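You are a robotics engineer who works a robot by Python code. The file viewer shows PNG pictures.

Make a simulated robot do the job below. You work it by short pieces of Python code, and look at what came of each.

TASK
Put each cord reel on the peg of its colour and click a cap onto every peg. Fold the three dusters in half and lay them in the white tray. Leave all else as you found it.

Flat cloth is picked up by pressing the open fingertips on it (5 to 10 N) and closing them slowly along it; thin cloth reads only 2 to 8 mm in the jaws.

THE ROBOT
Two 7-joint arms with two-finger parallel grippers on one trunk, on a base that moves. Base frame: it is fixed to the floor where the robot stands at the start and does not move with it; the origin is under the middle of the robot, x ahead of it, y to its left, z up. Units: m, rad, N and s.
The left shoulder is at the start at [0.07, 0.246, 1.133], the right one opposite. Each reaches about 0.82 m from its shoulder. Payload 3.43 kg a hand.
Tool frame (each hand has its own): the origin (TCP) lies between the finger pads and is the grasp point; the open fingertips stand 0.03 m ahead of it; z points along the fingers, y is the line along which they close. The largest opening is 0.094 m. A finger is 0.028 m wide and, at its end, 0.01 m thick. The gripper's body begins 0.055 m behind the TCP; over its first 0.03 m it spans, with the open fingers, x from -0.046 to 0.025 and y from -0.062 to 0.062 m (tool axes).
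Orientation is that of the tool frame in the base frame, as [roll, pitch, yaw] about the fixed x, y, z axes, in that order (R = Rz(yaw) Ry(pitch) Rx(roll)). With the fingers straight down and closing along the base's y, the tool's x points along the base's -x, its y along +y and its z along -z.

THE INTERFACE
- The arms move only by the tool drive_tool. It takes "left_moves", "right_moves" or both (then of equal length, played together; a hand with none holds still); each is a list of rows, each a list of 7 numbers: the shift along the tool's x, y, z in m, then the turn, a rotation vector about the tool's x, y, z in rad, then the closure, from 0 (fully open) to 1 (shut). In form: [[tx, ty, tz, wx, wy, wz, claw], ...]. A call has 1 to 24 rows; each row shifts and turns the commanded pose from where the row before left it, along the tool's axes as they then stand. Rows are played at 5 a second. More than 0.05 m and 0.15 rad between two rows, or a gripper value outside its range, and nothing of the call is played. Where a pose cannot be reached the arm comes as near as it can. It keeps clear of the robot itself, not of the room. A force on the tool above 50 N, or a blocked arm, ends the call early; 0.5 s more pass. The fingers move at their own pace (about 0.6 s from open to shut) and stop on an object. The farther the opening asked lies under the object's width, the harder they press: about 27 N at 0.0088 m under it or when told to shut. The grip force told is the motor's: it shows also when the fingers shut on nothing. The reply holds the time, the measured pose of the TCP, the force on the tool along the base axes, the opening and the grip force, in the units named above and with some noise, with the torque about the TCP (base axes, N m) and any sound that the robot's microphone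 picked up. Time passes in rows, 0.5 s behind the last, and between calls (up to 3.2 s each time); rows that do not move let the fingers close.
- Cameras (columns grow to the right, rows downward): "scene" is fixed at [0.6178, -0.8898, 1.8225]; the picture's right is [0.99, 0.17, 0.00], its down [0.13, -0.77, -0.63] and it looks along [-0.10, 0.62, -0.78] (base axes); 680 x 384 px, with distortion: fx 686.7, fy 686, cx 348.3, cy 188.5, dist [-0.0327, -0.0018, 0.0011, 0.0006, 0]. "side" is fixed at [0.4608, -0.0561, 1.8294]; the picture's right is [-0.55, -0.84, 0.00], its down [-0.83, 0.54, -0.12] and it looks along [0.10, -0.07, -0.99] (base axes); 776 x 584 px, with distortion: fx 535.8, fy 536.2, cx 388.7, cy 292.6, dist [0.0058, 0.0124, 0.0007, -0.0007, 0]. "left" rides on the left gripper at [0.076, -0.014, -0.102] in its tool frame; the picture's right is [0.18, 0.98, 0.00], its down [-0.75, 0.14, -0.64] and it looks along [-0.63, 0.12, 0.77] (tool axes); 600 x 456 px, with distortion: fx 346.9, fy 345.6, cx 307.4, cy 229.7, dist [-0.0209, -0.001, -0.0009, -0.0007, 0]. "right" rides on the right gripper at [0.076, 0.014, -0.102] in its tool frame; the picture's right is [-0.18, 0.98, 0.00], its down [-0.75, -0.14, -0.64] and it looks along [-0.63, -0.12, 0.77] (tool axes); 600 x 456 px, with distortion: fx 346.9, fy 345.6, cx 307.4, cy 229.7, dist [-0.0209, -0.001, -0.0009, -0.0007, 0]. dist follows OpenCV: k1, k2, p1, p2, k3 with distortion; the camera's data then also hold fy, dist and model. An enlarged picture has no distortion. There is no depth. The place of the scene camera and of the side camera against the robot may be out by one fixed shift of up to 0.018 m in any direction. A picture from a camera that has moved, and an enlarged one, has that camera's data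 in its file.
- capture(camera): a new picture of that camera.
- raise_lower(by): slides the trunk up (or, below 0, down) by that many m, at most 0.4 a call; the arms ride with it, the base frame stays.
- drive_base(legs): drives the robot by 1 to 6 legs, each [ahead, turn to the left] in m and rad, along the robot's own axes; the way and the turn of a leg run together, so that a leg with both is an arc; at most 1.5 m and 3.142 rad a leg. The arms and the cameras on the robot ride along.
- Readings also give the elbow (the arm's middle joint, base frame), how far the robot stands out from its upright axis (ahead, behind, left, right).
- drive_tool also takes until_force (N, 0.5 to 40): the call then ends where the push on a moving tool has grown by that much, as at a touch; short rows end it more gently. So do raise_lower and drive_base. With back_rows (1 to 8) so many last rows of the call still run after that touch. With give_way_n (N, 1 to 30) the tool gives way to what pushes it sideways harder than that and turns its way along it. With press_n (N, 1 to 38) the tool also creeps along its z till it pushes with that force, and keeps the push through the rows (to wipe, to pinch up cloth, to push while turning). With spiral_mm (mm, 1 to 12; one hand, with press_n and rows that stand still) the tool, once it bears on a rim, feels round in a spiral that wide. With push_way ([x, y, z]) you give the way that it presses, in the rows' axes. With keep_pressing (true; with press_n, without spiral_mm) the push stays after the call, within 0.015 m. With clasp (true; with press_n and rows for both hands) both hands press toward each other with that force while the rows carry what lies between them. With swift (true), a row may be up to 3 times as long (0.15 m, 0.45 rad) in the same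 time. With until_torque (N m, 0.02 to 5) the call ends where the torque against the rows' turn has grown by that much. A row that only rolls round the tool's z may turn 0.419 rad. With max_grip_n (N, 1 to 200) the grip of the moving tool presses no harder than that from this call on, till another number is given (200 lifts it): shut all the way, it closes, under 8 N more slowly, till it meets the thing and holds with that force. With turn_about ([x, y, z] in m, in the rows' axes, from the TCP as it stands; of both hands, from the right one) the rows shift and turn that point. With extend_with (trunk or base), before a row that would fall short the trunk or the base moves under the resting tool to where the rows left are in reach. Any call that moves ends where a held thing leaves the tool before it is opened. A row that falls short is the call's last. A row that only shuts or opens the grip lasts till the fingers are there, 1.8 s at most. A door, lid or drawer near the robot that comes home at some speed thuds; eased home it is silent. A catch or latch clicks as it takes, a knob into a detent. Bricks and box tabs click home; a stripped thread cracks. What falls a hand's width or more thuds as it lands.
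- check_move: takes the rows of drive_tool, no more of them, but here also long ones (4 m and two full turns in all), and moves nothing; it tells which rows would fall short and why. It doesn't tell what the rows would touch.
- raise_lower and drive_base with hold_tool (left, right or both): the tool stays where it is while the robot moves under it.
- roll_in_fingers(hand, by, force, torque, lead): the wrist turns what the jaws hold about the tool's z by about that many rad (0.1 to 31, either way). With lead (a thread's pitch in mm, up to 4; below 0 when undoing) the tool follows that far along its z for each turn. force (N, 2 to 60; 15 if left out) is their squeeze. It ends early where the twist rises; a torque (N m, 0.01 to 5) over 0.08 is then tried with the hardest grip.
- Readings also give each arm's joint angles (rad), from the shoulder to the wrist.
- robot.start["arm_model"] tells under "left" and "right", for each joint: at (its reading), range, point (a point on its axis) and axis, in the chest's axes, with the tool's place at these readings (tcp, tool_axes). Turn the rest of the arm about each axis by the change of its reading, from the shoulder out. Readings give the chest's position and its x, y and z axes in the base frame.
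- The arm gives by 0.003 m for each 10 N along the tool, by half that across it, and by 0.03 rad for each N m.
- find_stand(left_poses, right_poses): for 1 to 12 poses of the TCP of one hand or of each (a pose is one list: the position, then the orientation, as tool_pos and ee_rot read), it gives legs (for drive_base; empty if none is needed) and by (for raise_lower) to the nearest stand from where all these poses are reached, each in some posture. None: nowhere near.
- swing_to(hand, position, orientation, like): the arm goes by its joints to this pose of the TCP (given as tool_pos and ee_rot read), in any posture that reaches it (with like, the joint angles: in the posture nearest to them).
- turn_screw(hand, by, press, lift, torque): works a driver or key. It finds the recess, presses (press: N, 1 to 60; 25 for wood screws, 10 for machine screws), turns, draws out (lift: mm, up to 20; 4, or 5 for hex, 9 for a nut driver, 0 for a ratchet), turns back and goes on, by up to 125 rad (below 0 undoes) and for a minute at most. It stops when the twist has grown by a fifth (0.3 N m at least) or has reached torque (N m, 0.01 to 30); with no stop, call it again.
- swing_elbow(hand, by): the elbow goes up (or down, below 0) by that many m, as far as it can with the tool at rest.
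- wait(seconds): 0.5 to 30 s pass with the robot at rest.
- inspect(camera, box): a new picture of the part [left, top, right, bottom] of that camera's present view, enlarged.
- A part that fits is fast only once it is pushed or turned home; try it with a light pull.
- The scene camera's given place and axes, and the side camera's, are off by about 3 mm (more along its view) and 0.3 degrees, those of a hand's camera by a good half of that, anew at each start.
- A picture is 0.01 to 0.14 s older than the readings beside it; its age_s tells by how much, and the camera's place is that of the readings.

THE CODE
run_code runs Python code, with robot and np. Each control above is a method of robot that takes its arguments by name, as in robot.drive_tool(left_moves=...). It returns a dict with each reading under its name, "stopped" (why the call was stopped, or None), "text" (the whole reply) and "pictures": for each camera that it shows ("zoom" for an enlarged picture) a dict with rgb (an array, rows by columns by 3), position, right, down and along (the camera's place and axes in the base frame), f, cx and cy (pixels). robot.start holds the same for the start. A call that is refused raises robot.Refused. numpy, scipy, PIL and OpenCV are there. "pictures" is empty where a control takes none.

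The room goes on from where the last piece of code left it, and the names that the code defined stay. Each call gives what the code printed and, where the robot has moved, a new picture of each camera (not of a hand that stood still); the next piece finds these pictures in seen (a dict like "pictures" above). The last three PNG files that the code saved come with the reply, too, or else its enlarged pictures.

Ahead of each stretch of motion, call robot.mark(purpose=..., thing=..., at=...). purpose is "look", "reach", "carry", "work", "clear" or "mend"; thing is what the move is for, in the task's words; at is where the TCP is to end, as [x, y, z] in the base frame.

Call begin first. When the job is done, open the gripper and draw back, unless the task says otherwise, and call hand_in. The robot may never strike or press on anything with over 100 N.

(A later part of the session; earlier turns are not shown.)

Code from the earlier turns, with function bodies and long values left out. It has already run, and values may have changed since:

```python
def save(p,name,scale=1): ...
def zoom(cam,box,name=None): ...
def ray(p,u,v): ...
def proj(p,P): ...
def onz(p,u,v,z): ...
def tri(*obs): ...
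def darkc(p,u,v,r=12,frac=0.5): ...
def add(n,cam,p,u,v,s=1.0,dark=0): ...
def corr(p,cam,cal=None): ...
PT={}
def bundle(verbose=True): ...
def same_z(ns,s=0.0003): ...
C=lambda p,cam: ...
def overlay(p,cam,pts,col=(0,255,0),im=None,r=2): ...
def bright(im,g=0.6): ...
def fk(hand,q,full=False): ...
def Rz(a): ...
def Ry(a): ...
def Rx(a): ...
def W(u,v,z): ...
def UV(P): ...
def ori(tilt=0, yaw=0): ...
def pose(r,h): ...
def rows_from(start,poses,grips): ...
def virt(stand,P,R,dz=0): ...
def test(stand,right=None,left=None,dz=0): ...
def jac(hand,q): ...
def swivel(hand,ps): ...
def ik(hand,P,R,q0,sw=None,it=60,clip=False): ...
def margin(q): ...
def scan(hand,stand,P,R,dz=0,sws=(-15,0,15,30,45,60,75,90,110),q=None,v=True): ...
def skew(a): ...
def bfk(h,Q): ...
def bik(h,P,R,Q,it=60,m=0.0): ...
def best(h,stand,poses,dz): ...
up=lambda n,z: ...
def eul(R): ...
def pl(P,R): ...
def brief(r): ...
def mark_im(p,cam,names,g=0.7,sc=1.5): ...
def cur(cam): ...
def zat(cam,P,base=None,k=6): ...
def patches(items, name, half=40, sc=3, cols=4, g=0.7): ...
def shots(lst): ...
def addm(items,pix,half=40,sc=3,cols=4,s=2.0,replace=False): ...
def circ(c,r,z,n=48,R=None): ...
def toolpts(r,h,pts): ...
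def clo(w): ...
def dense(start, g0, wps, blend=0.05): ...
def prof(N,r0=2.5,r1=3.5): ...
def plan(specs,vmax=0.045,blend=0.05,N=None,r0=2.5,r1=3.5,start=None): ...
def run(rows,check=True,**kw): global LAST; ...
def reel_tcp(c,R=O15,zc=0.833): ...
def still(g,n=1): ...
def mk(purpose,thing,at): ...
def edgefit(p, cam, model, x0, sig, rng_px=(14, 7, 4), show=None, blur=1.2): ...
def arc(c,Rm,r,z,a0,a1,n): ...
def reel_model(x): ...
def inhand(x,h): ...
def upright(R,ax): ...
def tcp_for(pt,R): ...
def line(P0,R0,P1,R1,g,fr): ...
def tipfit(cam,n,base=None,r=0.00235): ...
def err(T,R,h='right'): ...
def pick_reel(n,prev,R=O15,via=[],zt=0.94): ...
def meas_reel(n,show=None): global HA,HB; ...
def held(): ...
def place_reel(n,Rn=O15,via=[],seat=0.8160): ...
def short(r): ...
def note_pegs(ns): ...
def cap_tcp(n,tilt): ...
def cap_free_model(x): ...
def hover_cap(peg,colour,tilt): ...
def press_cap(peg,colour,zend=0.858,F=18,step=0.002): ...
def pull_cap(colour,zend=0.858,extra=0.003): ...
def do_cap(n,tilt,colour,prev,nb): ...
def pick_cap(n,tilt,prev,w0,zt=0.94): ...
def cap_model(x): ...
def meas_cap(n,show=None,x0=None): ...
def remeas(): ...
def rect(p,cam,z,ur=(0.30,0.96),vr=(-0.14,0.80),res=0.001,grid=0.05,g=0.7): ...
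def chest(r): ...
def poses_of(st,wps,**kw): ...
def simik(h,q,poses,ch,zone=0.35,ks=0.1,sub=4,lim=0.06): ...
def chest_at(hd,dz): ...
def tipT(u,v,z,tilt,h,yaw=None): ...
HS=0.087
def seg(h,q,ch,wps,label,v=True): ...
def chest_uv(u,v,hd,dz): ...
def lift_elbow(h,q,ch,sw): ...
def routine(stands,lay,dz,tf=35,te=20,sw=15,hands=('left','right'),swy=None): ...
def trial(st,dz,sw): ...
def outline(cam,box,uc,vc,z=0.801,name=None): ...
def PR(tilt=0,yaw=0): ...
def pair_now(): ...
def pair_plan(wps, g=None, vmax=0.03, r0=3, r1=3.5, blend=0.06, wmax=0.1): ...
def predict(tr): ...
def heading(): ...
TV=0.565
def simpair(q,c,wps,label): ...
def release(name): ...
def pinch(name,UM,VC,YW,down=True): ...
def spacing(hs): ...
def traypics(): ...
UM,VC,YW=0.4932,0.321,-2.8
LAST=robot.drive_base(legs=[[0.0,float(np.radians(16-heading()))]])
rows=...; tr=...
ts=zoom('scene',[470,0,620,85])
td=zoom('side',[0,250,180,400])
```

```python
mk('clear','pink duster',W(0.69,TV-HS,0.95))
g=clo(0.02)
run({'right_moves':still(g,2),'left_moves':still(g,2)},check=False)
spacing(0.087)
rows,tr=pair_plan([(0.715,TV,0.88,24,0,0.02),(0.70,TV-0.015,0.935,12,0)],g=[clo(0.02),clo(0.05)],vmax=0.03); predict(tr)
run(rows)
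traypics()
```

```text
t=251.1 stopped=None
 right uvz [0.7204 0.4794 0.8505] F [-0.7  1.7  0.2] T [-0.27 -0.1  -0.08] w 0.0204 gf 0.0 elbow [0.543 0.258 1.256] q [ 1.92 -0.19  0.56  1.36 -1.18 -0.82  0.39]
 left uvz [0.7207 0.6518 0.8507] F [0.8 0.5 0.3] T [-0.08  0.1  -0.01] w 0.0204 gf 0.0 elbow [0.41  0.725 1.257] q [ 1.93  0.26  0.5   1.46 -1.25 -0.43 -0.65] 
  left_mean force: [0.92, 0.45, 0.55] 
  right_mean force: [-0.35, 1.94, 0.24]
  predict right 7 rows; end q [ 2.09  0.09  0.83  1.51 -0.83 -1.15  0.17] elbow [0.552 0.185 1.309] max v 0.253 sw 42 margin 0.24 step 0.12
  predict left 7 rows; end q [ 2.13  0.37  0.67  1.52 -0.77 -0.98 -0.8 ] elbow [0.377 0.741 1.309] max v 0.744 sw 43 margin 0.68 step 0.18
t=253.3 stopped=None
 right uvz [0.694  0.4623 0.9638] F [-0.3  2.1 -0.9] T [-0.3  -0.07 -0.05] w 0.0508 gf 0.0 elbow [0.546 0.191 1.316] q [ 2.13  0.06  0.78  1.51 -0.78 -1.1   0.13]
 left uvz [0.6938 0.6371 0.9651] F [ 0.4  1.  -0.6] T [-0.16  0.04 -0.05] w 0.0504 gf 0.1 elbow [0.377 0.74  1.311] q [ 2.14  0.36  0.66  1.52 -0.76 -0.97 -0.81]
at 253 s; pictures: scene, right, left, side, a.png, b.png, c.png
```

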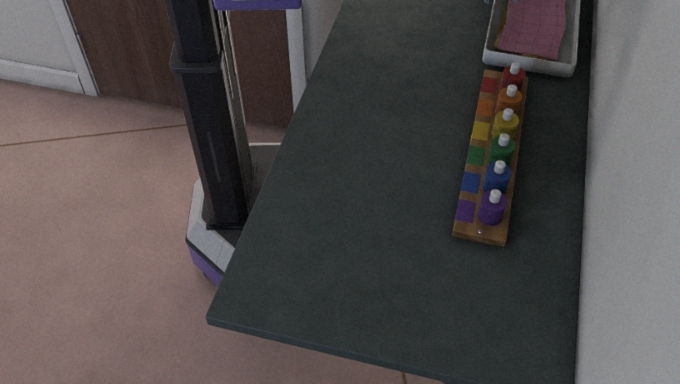

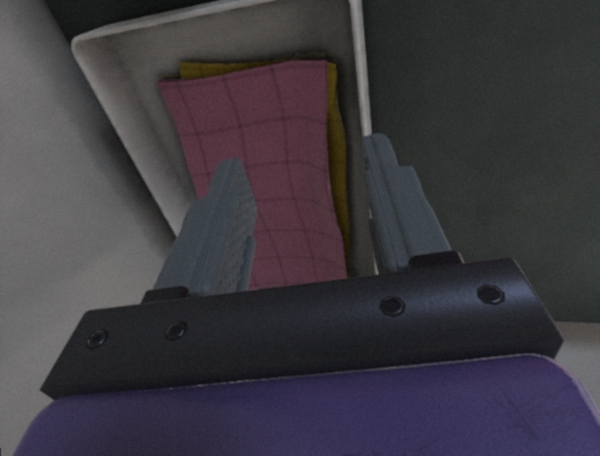

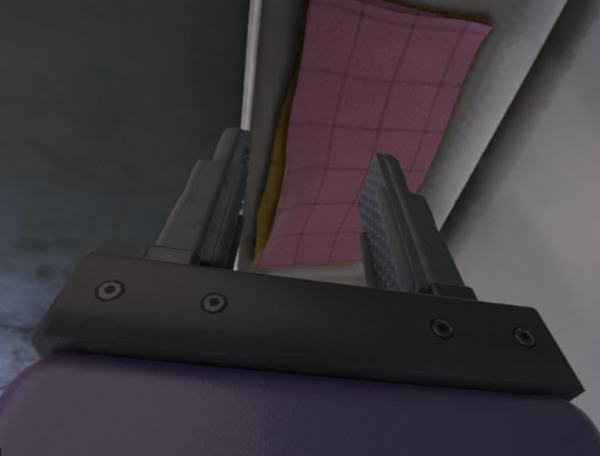

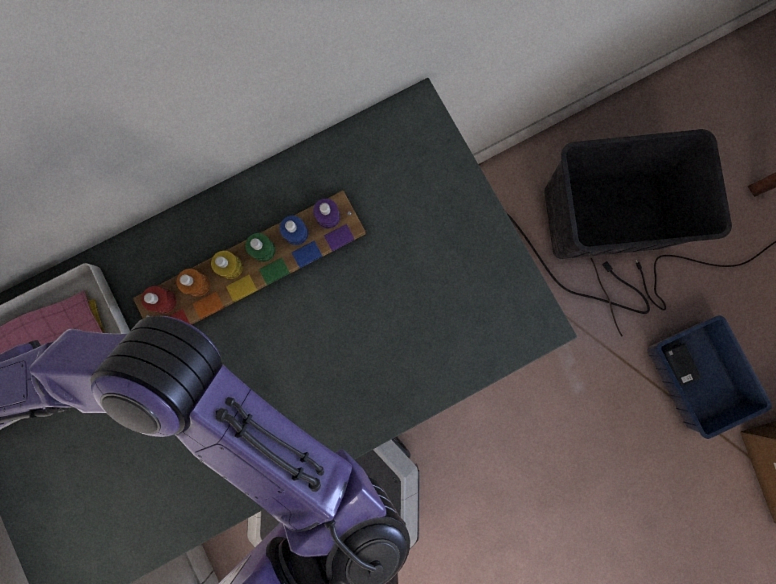

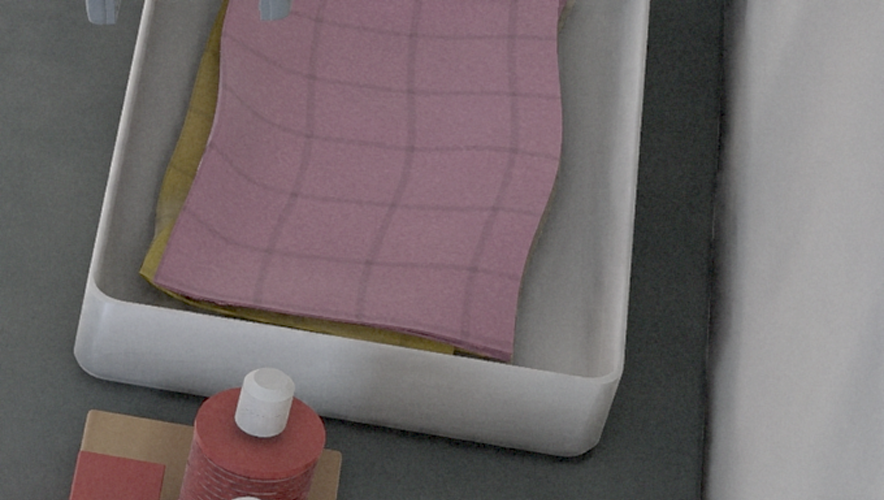

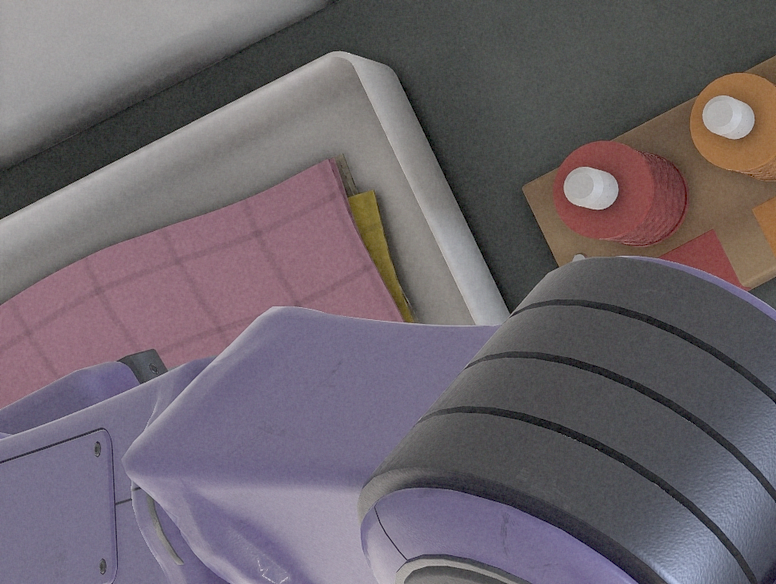

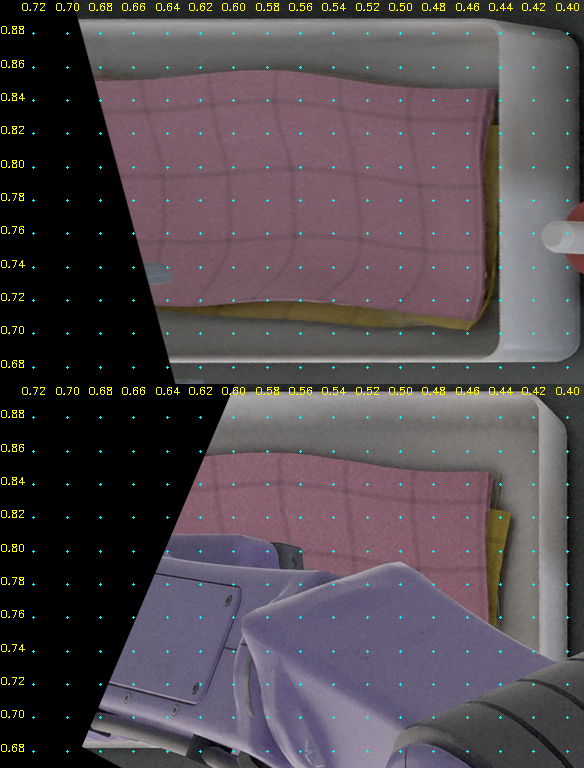

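```python
zr=zoom('right',[140,30,400,300]); zl_=zoom('left',[220,0,520,290])
save(bright(zr['rgb'],0.6),'a.png',1.5); save(bright(zl_['rgb'],0.6),'b.png',1.5)
ims=[rect(p,h,0.825,(0.68,0.90),(0.40,0.74),res=0.0006,grid=0.02,g=0.6) for p,h in ((zr,'right'),(zl_,'left'),(zoom('scene',[470,0,620,85]),'scene'))]
save(np.vstack(ims),'c.png')
```

```text
at 253 s; pictures: a.png, b.png, c.png
```

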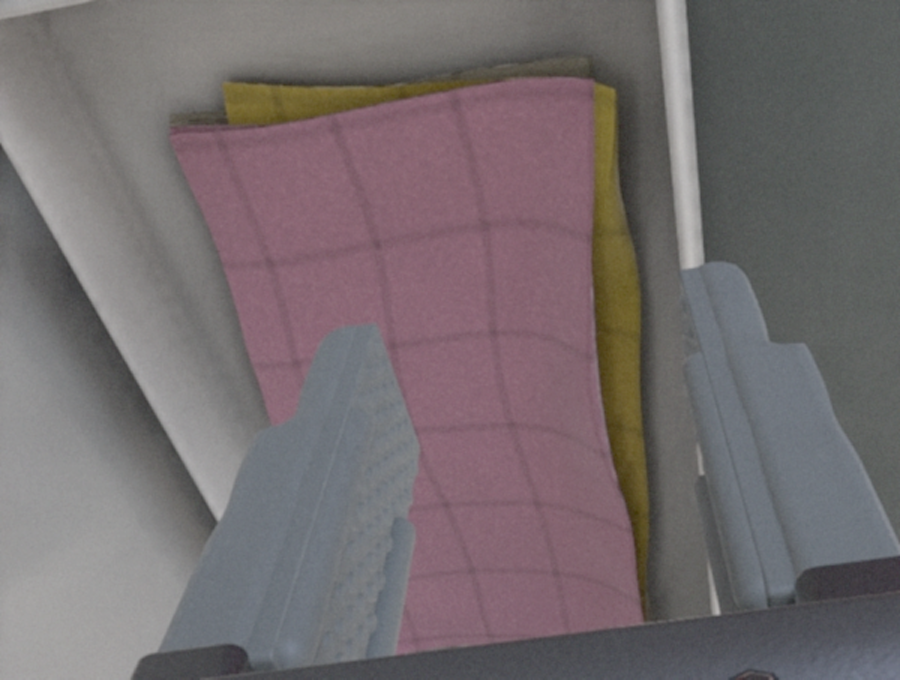

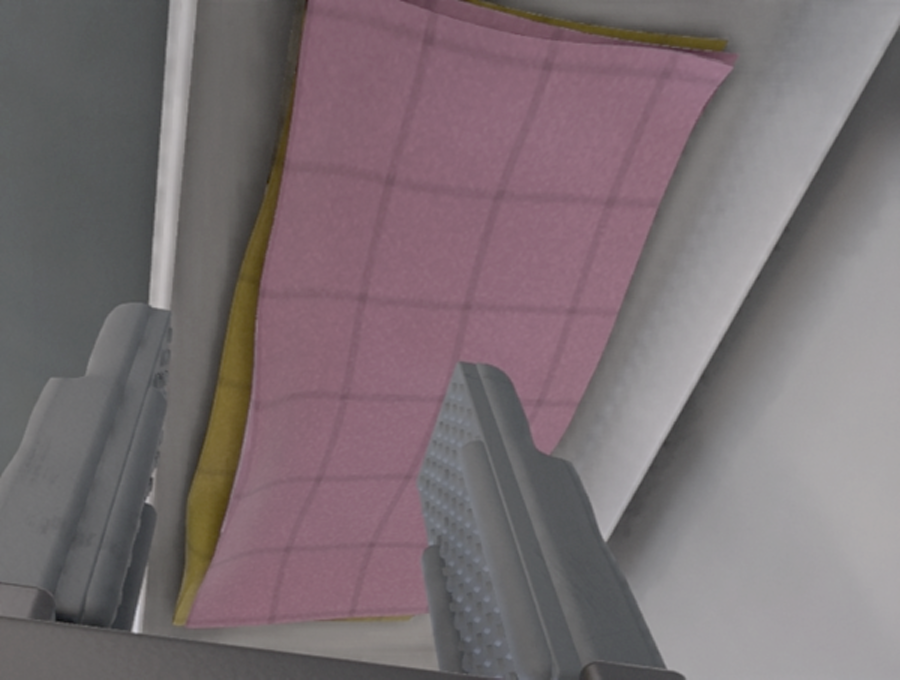

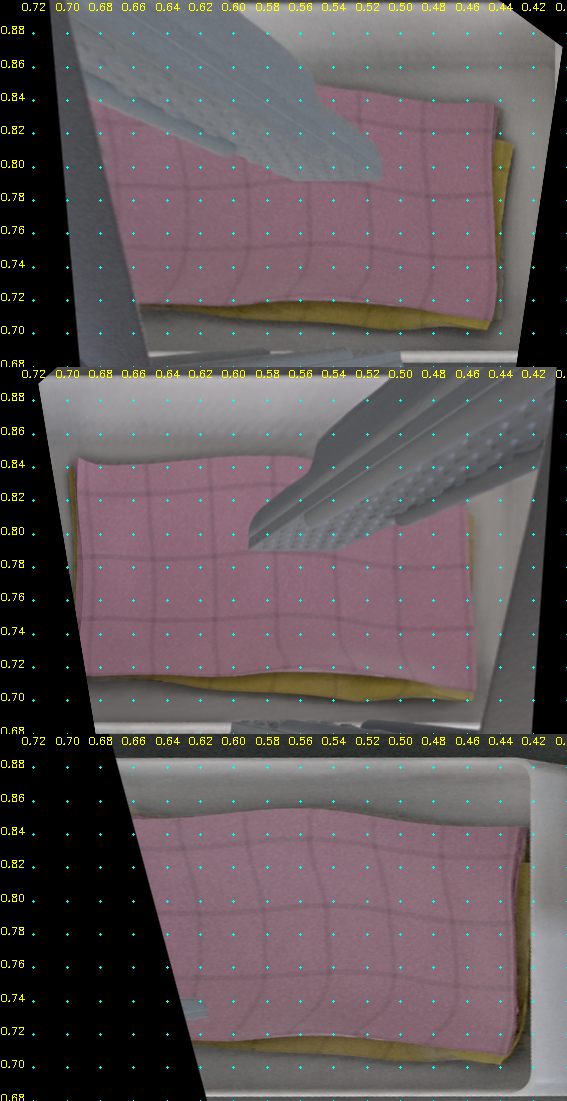

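```python
spacing(0.10)
rows,tr=pair_plan([(0.60,0.42,0.98,0,0)],g=[0.0],vmax=0.04); predict(tr)
o=simik('left',LAST['left_joint angles'],tr['left'],chest(LAST)); assert max(x[1][1] for x in o)<0.746
mk('clear','white tray',tr['right'][-1][0])
run(rows)
p=zoom('scene',[440,55,560,245]); 
pts=np.vstack([circ(PT['peg%d'%i],.006,.8849,14) for i in range(6)]+[circ(PT['peg%d'%i],.023,.8617,36) for i in range(6)])
save(overlay(p,'scene',pts,im=bright(p['rgb']),r=0.5),'a.png',2)
p=zoom('side',[120,170,380,350]); save(bright(p['rgb']),'b.png')
save(bright(zoom('side',[0,250,200,430])['rgb']),'c.png')
```

```text
predict right 7 rows; end q [ 2.45  0.53  0.71  2.1  -0.68 -1.18  0.1 ] elbow [0.511 0.042 1.366] max v 0.182 sw 45 margin 0.41 step 0.14
  predict left 7 rows; end q [ 2.34  0.23  0.76  1.77 -0.49 -1.17 -0.54] elbow [0.364 0.694 1.364] max v 0.737 sw 38 margin 0.63 step 0.07
t=255.2 stopped=None
 right uvz [0.599  0.3198 1.0101] F [-0.1  1.1 -0.6] T [-0.15 -0.01 -0.01] w 0.0924 gf 0.1 elbow [0.51  0.041 1.367] q [ 2.45  0.54  0.7   2.11 -0.69 -1.17  0.1 ]
 left uvz [0.5987 0.5204 1.0098] F [-0.5  0.6  0. ] T [-0.09 -0.05  0.  ] w 0.0924 gf 0.1 elbow [0.364 0.696 1.364] q [ 2.33  0.23  0.76  1.78 -0.5  -1.17 -0.53]
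at 255 s; pictures: scene, right, left, side, a.png, b.png, c.png
```

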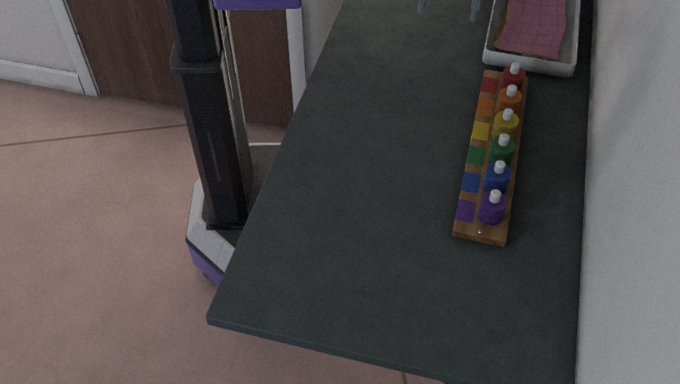

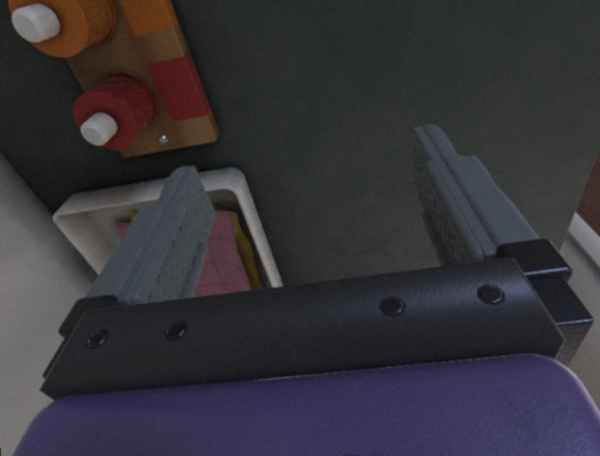

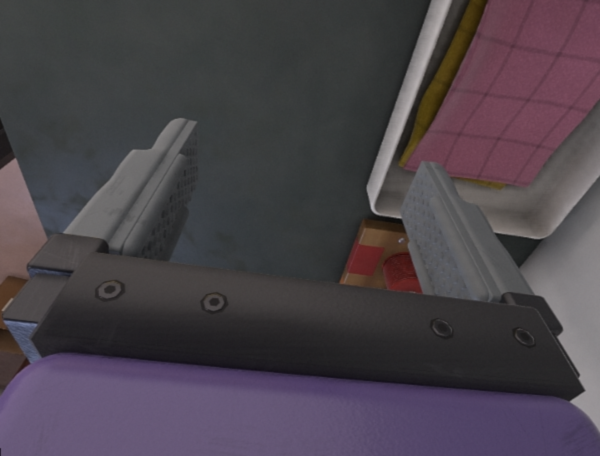

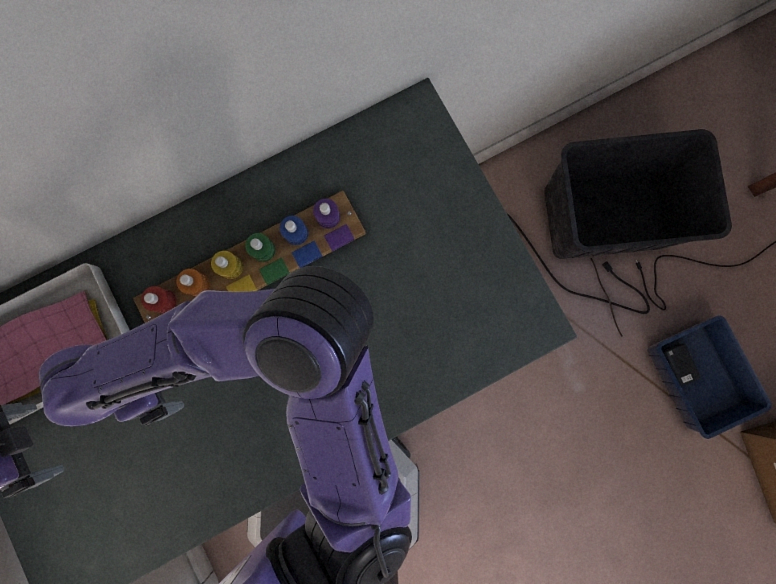

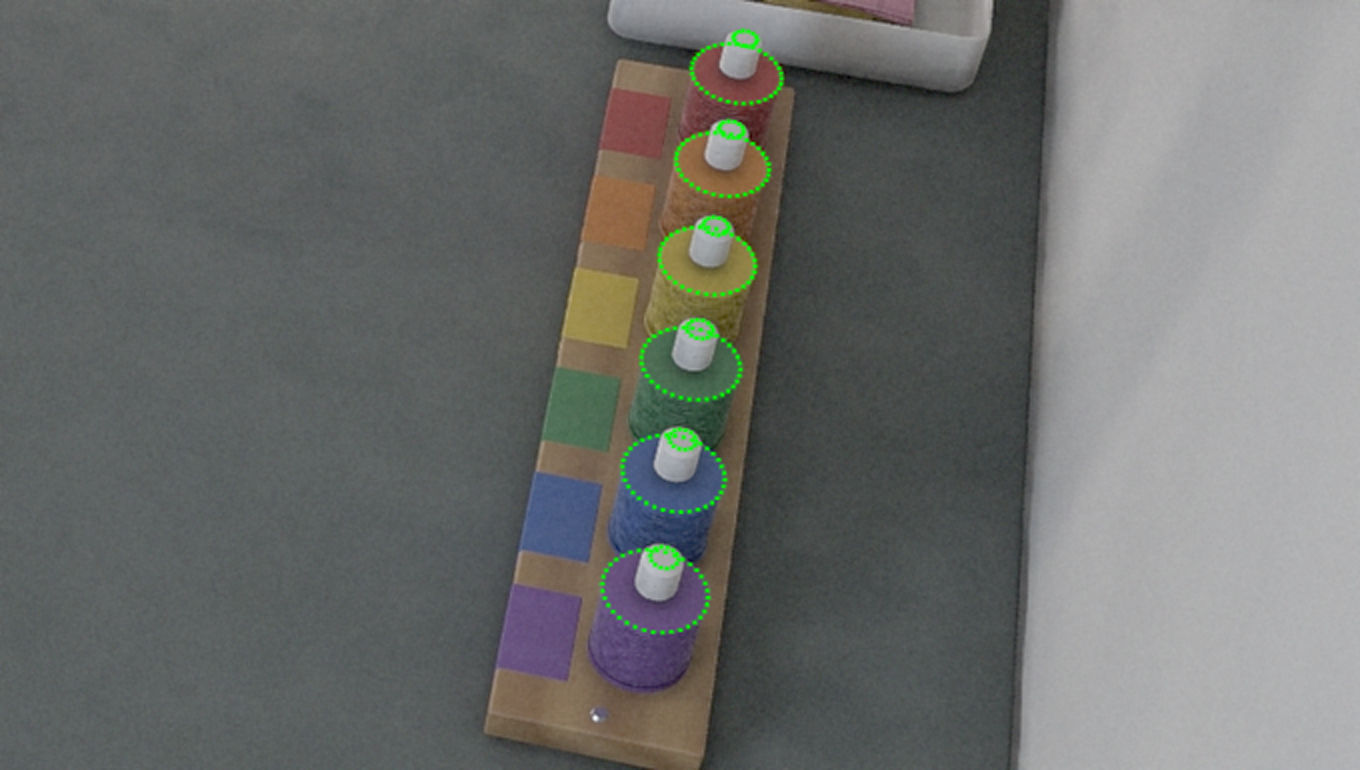

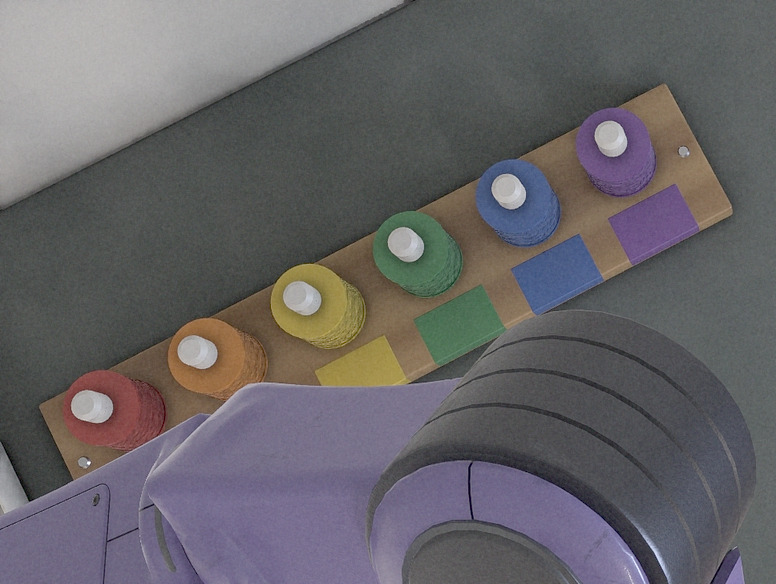

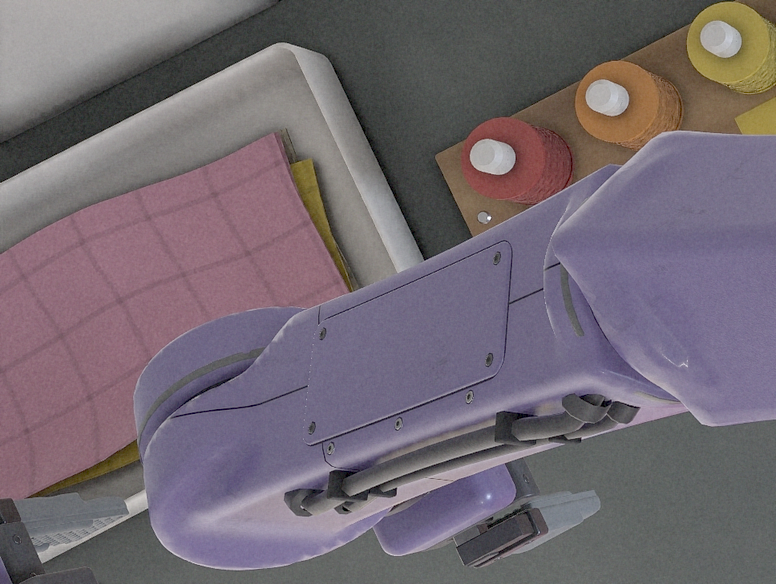

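Request:
hand_in()

```text
Handed in.
```

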